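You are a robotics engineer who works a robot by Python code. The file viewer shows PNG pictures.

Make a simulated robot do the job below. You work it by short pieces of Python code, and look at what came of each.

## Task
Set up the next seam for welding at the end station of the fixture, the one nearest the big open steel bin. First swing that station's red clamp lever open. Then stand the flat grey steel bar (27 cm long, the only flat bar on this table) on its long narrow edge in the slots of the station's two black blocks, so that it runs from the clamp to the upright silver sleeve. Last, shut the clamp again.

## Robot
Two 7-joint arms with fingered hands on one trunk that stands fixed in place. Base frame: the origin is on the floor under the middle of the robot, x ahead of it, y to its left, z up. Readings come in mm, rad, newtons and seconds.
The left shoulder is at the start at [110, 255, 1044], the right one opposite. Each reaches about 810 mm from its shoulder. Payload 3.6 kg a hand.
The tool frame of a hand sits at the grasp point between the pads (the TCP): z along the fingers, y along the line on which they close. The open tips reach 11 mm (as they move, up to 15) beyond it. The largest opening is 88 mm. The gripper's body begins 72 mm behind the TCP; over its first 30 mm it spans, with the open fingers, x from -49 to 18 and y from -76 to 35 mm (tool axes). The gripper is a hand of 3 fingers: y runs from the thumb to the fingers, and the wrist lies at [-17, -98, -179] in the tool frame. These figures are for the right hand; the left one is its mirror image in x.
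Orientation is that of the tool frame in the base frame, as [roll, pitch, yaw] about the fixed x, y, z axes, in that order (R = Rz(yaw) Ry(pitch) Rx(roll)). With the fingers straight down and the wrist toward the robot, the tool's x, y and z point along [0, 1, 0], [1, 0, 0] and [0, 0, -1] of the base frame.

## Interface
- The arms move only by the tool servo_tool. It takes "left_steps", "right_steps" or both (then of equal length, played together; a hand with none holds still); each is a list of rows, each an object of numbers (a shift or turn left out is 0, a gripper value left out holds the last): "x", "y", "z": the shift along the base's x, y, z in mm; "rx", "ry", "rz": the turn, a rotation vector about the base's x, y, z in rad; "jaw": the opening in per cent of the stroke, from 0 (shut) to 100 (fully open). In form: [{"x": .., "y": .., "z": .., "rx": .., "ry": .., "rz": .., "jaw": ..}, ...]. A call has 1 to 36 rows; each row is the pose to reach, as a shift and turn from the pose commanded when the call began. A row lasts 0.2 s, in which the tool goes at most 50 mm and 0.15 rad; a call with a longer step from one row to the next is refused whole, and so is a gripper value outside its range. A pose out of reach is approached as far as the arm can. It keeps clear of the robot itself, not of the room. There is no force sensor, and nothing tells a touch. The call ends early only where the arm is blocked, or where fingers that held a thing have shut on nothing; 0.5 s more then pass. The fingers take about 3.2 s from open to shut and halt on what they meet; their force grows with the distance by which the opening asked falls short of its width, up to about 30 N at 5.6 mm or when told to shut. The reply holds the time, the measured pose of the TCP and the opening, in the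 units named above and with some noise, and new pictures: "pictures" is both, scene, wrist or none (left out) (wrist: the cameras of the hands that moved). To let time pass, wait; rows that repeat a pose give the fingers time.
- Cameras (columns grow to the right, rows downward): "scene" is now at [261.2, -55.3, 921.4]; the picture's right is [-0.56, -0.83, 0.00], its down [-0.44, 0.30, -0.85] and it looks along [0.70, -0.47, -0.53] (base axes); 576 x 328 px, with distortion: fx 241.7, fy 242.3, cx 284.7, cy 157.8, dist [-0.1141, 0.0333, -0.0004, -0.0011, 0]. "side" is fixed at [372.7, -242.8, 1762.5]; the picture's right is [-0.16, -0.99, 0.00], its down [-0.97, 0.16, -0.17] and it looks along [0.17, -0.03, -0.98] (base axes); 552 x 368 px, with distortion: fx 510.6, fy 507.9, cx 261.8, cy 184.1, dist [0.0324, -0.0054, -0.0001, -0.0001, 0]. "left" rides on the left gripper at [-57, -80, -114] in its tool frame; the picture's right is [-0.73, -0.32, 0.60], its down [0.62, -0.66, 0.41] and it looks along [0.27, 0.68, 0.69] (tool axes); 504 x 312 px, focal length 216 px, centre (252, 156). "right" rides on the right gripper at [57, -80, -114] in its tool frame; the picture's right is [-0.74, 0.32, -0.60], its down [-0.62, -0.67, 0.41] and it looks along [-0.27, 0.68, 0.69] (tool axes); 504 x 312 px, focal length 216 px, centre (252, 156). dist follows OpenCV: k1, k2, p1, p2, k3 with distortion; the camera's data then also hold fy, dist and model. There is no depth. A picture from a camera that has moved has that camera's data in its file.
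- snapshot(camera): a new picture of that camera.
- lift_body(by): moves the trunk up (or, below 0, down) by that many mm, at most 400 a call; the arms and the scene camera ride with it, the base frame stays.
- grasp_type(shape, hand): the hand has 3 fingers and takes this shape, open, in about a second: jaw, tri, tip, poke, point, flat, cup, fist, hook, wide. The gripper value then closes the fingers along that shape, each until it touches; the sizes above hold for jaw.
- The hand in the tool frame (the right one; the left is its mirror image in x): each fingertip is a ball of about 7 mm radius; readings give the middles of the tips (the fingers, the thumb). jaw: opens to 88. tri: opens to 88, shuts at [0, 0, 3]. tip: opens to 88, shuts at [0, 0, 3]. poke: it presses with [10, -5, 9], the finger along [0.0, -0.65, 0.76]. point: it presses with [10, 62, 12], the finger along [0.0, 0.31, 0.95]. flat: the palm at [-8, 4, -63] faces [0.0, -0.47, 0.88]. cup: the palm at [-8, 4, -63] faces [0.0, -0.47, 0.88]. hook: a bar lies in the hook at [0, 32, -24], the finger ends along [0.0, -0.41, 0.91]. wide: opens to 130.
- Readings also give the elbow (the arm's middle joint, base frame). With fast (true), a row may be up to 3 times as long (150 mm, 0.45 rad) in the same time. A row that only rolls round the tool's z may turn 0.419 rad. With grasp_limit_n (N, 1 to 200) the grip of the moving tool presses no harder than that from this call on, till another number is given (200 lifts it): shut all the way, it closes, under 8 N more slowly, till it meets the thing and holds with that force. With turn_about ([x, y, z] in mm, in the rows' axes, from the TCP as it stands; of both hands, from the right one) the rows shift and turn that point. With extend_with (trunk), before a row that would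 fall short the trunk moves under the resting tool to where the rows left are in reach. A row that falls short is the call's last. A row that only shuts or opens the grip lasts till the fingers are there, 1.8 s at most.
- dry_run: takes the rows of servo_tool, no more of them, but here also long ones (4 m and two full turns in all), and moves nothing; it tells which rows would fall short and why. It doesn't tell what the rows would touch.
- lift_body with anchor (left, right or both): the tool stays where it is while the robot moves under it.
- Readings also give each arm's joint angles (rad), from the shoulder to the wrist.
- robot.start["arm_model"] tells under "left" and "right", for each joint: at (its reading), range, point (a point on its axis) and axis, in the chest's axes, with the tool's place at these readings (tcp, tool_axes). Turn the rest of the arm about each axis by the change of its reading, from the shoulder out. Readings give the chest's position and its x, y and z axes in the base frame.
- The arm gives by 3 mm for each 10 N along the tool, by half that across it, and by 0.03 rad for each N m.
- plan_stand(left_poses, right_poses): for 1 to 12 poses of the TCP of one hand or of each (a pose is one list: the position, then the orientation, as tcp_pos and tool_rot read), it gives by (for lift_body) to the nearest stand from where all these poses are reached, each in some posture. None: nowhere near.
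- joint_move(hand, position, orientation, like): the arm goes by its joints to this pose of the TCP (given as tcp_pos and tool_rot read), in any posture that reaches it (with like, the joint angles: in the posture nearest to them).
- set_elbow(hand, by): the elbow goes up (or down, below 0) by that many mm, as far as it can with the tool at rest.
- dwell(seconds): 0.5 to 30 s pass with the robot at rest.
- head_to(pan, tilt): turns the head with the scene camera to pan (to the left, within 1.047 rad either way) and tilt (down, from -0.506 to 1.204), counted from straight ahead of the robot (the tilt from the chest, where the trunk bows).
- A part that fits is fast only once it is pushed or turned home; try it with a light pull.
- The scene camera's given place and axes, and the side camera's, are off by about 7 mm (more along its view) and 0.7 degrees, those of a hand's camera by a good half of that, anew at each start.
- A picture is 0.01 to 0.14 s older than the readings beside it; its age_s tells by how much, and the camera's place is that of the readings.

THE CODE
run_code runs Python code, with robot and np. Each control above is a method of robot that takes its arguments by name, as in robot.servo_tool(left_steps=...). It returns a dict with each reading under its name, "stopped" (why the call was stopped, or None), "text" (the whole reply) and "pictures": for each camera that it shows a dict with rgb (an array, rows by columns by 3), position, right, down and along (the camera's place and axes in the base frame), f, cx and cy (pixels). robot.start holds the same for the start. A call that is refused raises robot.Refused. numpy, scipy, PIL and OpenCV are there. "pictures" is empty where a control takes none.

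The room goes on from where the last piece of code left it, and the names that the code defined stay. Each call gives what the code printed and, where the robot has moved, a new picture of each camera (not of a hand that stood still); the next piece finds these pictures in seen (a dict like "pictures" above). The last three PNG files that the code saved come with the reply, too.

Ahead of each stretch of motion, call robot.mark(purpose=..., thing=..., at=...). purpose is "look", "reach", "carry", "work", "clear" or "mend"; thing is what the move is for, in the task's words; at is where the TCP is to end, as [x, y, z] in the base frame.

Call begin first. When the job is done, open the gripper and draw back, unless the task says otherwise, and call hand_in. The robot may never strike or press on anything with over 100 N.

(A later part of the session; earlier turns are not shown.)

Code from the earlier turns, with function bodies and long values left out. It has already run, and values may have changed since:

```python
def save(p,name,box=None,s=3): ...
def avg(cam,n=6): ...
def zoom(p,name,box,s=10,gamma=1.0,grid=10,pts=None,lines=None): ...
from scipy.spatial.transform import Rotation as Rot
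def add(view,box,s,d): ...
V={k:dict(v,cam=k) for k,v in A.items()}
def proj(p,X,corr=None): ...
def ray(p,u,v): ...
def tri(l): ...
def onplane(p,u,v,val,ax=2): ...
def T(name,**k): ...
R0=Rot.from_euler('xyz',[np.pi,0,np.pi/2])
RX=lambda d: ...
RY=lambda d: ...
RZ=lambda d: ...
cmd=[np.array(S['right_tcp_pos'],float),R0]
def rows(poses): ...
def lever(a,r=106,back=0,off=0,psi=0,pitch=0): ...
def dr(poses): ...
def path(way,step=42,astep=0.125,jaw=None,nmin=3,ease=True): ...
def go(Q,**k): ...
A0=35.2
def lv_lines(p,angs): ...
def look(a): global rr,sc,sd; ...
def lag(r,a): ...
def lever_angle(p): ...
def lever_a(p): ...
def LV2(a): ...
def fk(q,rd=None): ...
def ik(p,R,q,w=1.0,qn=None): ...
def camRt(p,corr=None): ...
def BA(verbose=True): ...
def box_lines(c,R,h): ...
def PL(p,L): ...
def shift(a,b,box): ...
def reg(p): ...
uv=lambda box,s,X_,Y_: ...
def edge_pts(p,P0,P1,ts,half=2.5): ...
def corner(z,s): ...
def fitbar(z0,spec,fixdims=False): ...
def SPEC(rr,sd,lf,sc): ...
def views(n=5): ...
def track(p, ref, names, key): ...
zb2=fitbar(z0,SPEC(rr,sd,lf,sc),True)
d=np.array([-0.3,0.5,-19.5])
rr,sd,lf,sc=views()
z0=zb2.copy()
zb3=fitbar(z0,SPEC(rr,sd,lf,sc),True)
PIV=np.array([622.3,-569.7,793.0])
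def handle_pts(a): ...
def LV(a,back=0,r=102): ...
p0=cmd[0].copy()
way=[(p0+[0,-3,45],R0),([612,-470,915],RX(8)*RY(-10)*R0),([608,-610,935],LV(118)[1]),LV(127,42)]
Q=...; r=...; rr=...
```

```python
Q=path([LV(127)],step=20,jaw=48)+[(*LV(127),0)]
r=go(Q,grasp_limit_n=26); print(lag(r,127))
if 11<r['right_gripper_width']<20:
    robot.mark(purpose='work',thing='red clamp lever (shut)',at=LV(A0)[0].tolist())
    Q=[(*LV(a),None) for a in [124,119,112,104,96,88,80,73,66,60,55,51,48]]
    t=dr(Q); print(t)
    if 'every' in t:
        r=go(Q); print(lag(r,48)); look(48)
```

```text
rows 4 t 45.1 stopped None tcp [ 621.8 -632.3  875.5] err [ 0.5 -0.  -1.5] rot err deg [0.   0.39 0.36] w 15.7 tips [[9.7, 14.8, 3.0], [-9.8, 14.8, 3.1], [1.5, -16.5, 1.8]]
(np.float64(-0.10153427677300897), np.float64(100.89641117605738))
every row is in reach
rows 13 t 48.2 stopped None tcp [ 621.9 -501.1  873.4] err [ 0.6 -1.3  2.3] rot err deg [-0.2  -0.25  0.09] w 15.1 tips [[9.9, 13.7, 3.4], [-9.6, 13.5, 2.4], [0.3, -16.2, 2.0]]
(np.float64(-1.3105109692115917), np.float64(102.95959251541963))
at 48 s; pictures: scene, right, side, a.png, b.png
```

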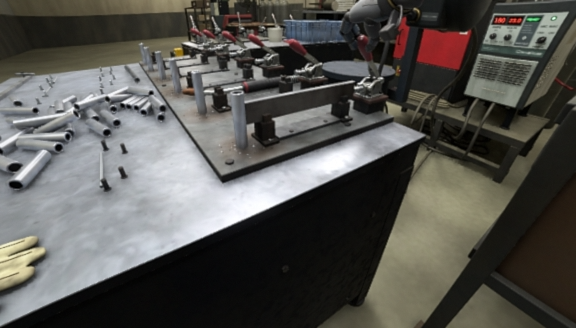

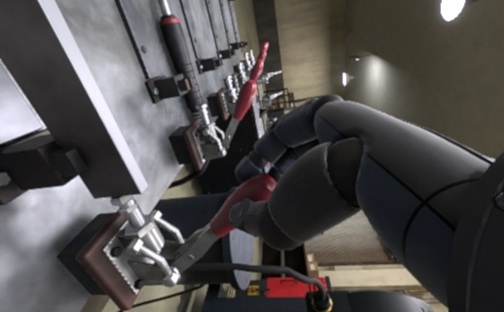

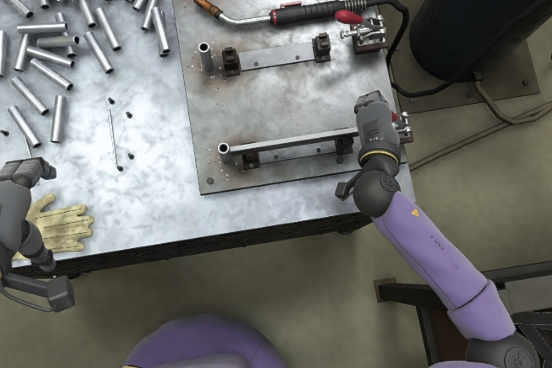

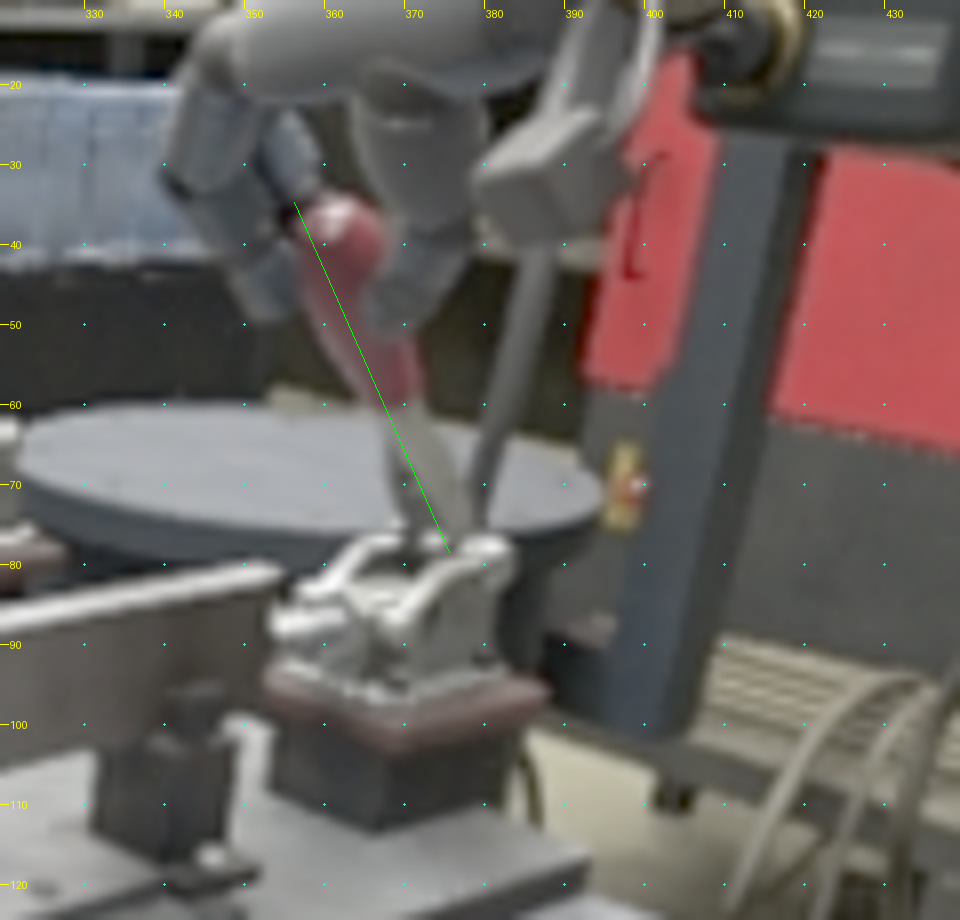

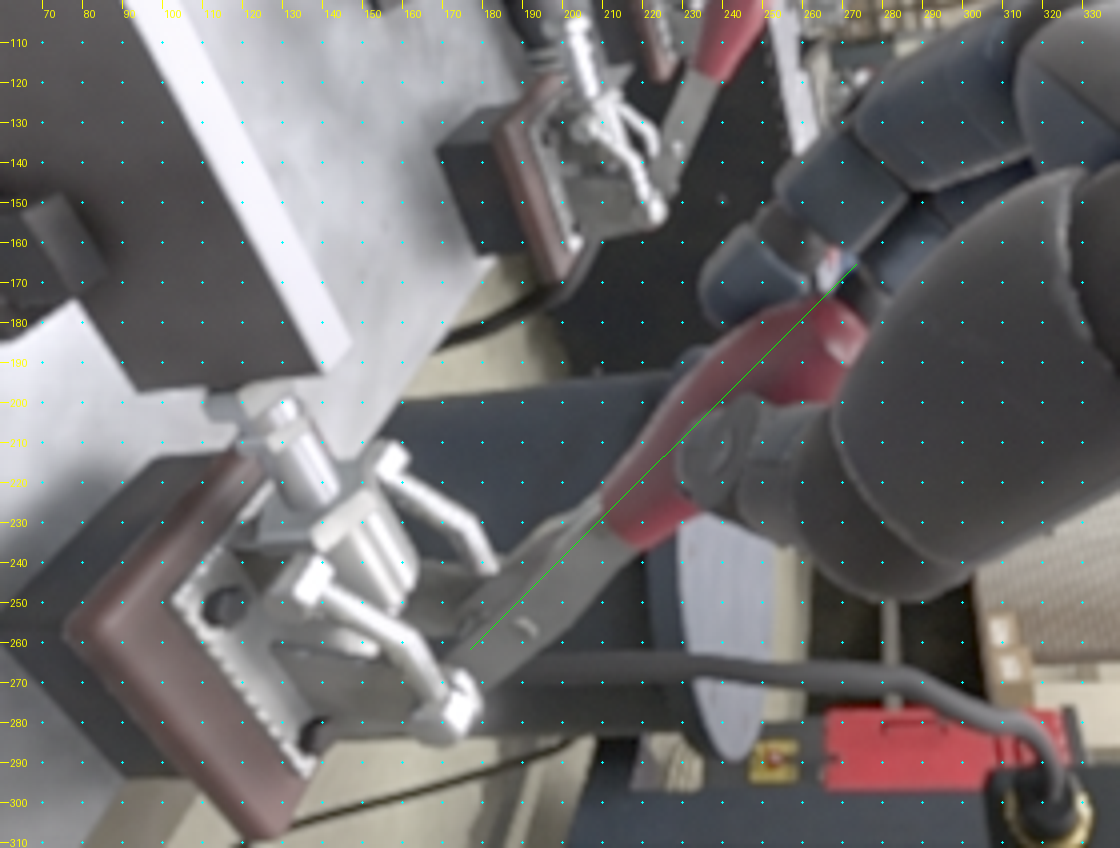

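```python
Q=[(*LV(a),None) for a in [44.5,41,37.5,34.5,32,30.5]]
r=go(Q); print(lag(r,30.5)); look(A0)
s0=dict(V['scene']); zoom(s0,'c.png',(320,10,440,125),8,0.55,10,lines=lv_lines(s0,[A0]))
```

```text
rows 6 t 49.6 stopped None tcp [ 621.3 -480.9  852.8] err [ 0.  -1.3  6.2] rot err deg [-0.13 -0.35  0.2 ] w 15.1 tips [[9.9, 13.7, 3.4], [-9.6, 13.5, 2.4], [0.4, -15.2, 1.7]]
(np.float64(-3.1808555212551255), np.float64(104.662009588167))
at 50 s; pictures: scene, right, side, a.png, b.png, c.png
```

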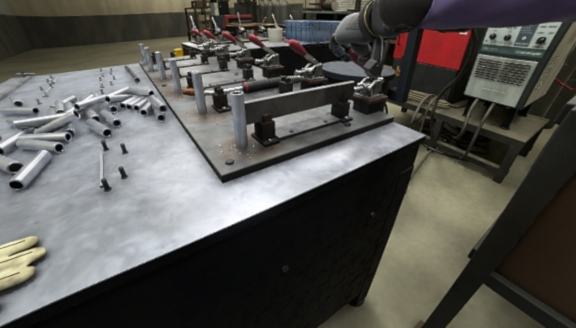

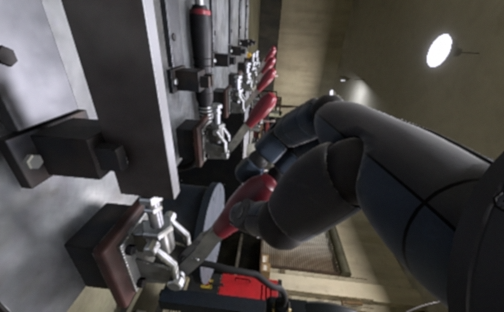

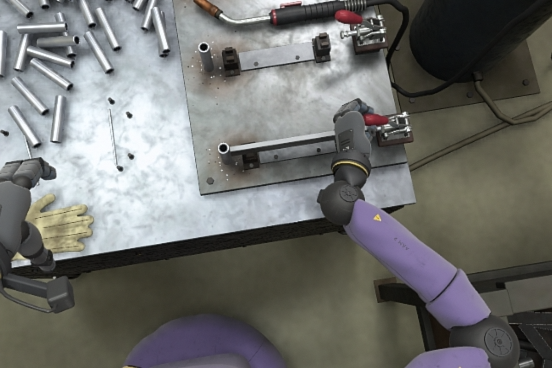

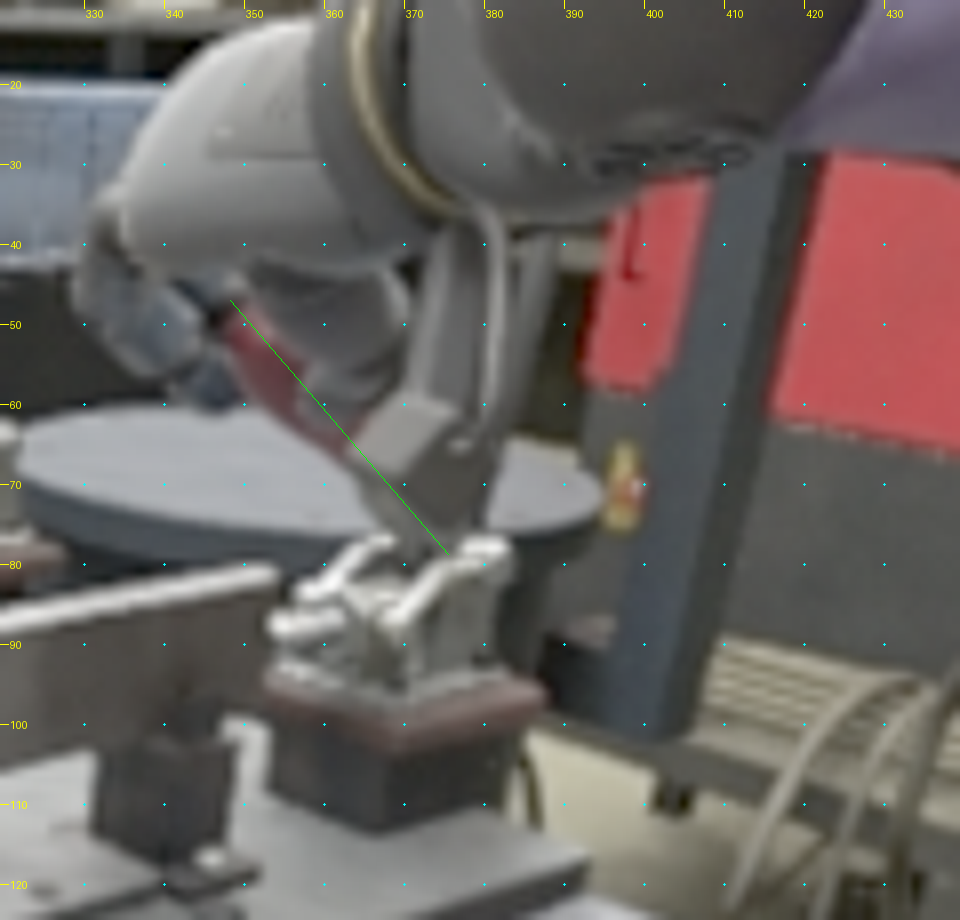

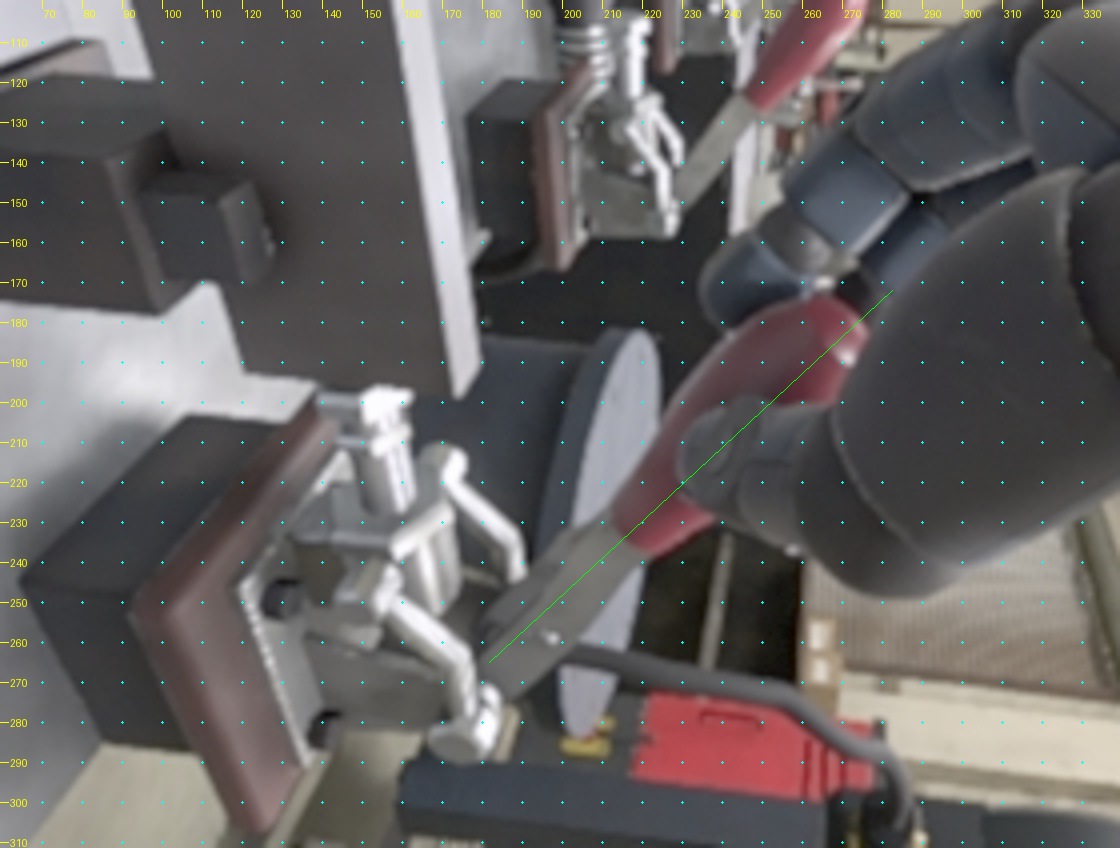

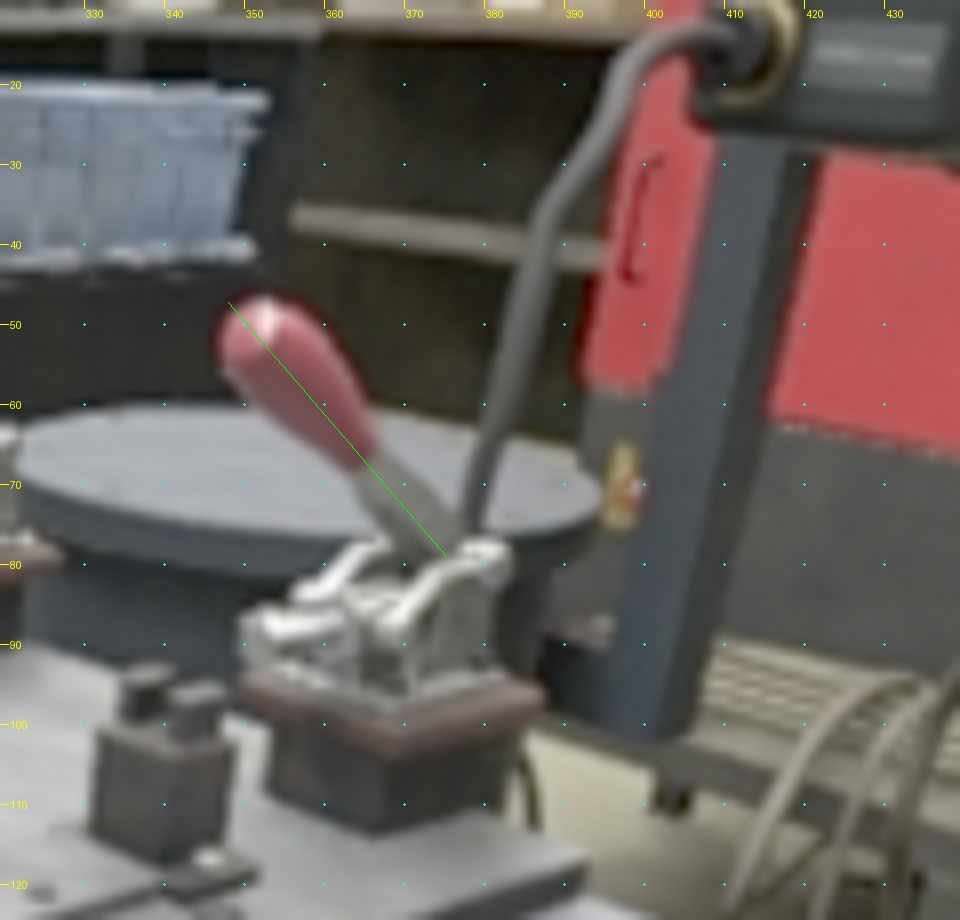

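```python
end=np.array([500,-430,975.])
robot.mark(purpose='clear',thing='red clamp lever',at=end.tolist())
r=go([(*LV(33.5),60)])
Q=path([LV(34.5,50),(end,RX(-20)*RY(-12)*R0)],jaw=100); t=dr(Q); print(t)
if 'every' in t and r['right_gripper_width']>40:
    r=go(Q)
    rr,sd,lf,sc=views(6)
    zoom(sc,'a.png',(220,35,400,165),7,0.6,10,lines=lv_lines(sc,[A0]))
    zoom(sd,'b.png',(205,100,425,190),6,0.8,10)
    zoom(lf,'c.png',(394,90,484,175),11,0.8,10)
    for p in (V['side'],sd):
        im=p['rgb'][108:130,352:395]; m=(im[...,0]>1.5*im[...,1])&(im[...,0]>90); v,u=np.nonzero(m); print(u.mean()+352,v.mean()+108,m.sum())
```

```text
rows 1 t 50.8 stopped None tcp [ 621.6 -483.6  851.1] err [ 0.3 -1.1 -0.1] rot err deg [ 0.11 -0.21  0.13] w 51.5 tips [[9.9, 34.3, 3.3], [-10.1, 34.0, 3.3], [-0.2, -34.9, 1.6]]
every row is in reach
rows 6 t 52.5 stopped None tcp [ 499.6 -430.1  975.9] err [-0.4 -0.1  0.9] rot err deg [0.18 0.15 0.19] w 88.0 tips [[9.5, 50.6, 3.7], [-9.9, 50.6, 3.6], [0.8, -52.0, 1.2]]
side [ 0.08 -0.01] 0.992
left [ 0.16 -0.44] 0.946
scene [ 0.41 -0.27] 0.976
373.1478260869565 118.63043478260869 230
373.1541850220264 118.61233480176212 227
at 52 s; pictures: scene, right, side, a.png, b.png, c.png
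```

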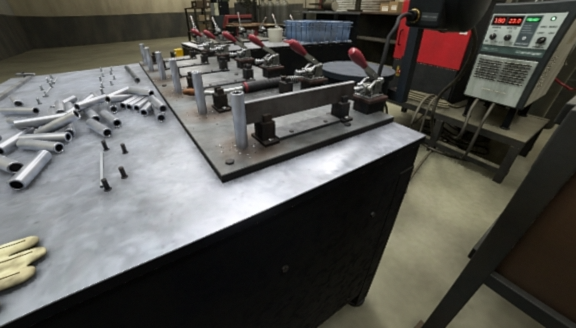

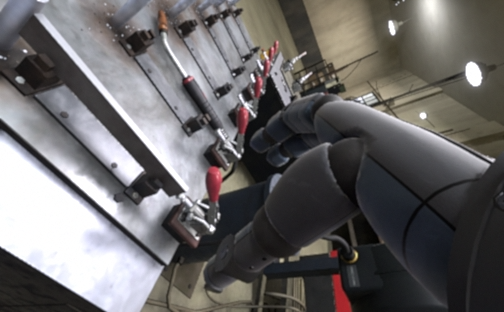

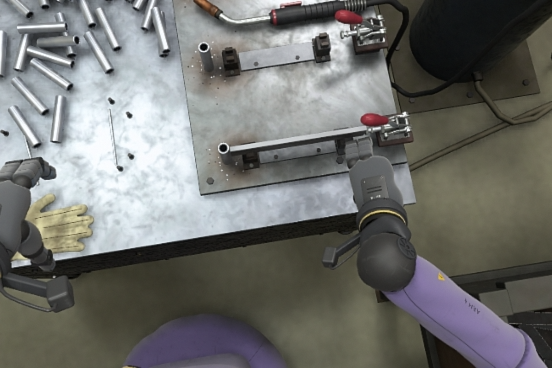

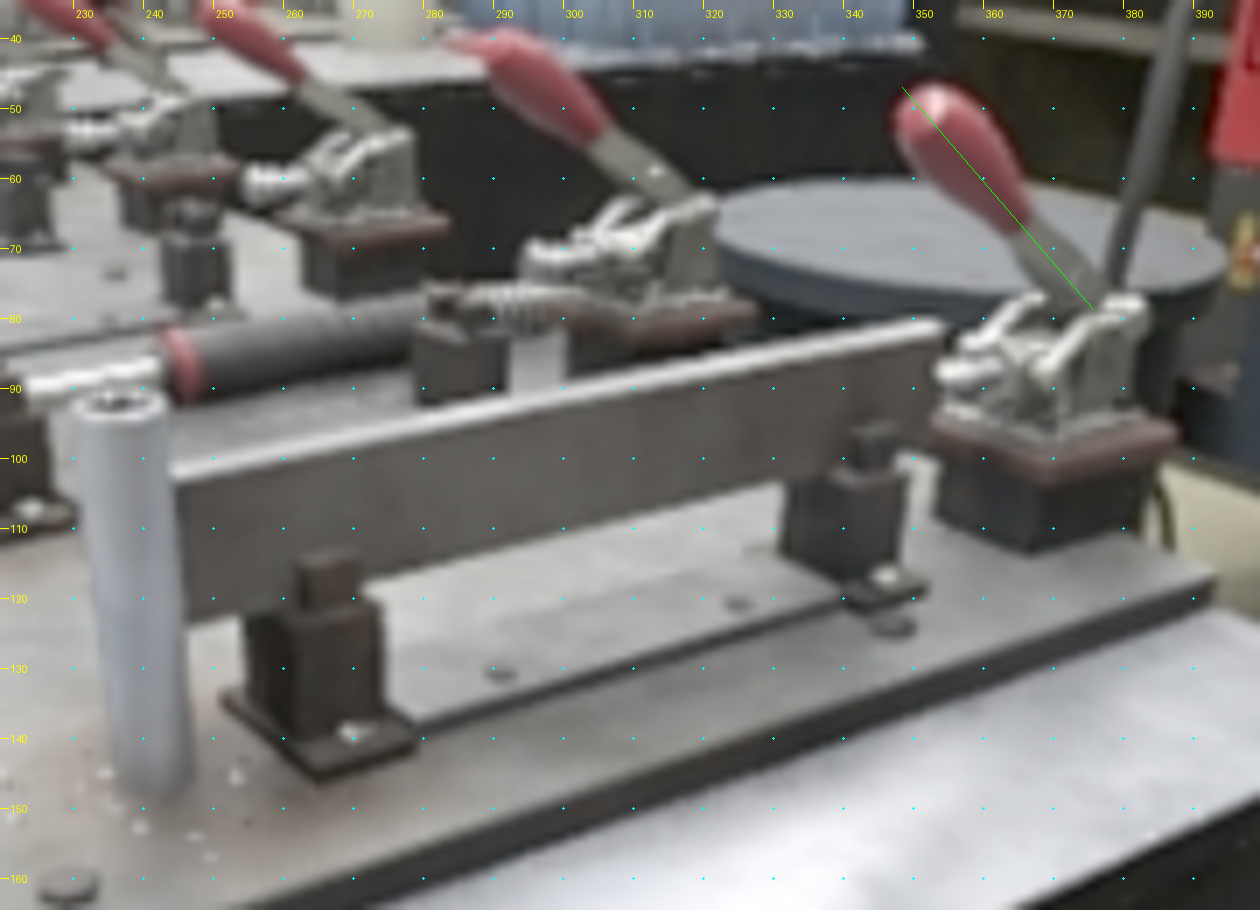

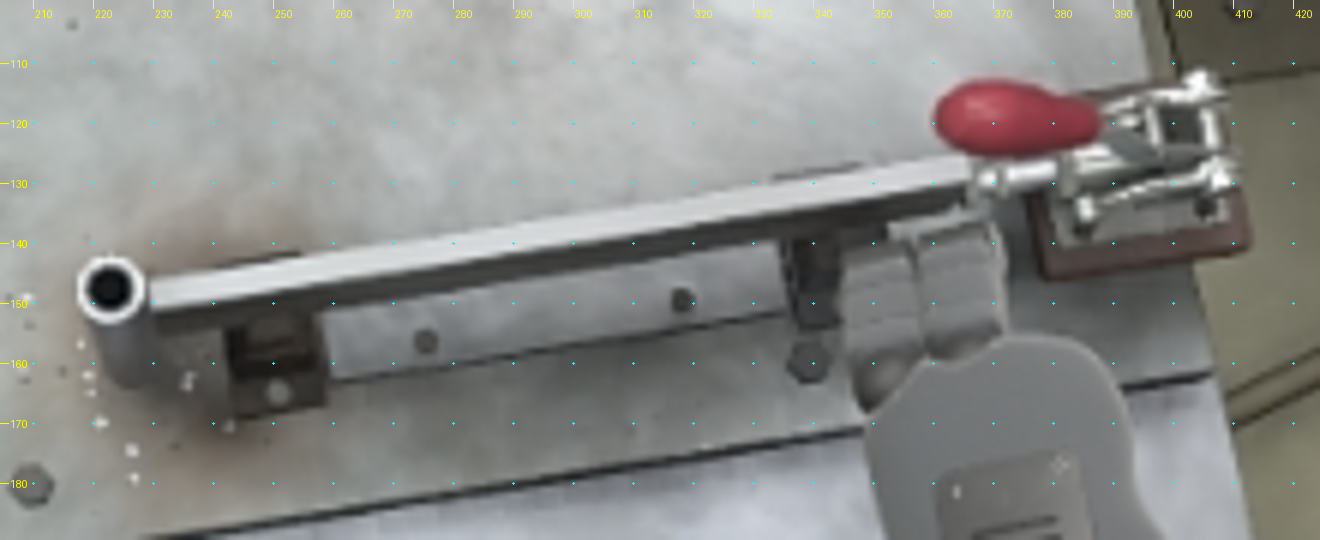

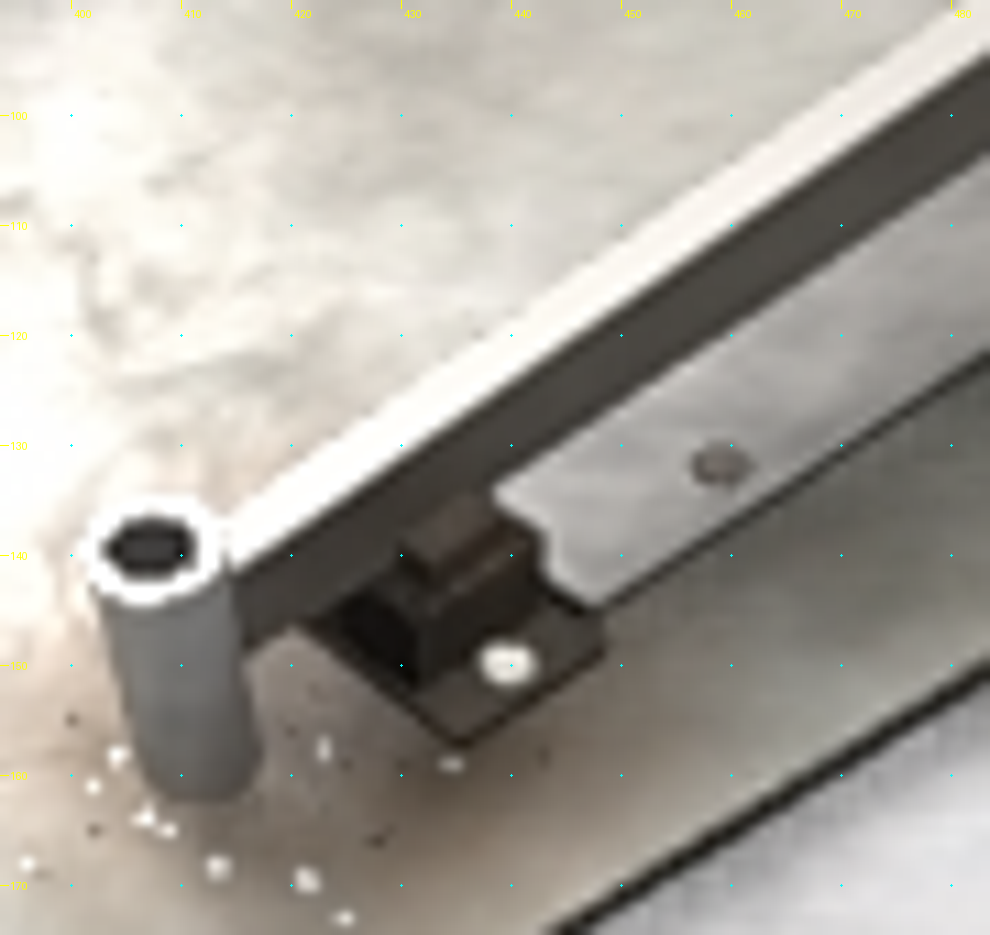

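Request:
hand_in()

```text
Handed in.
```

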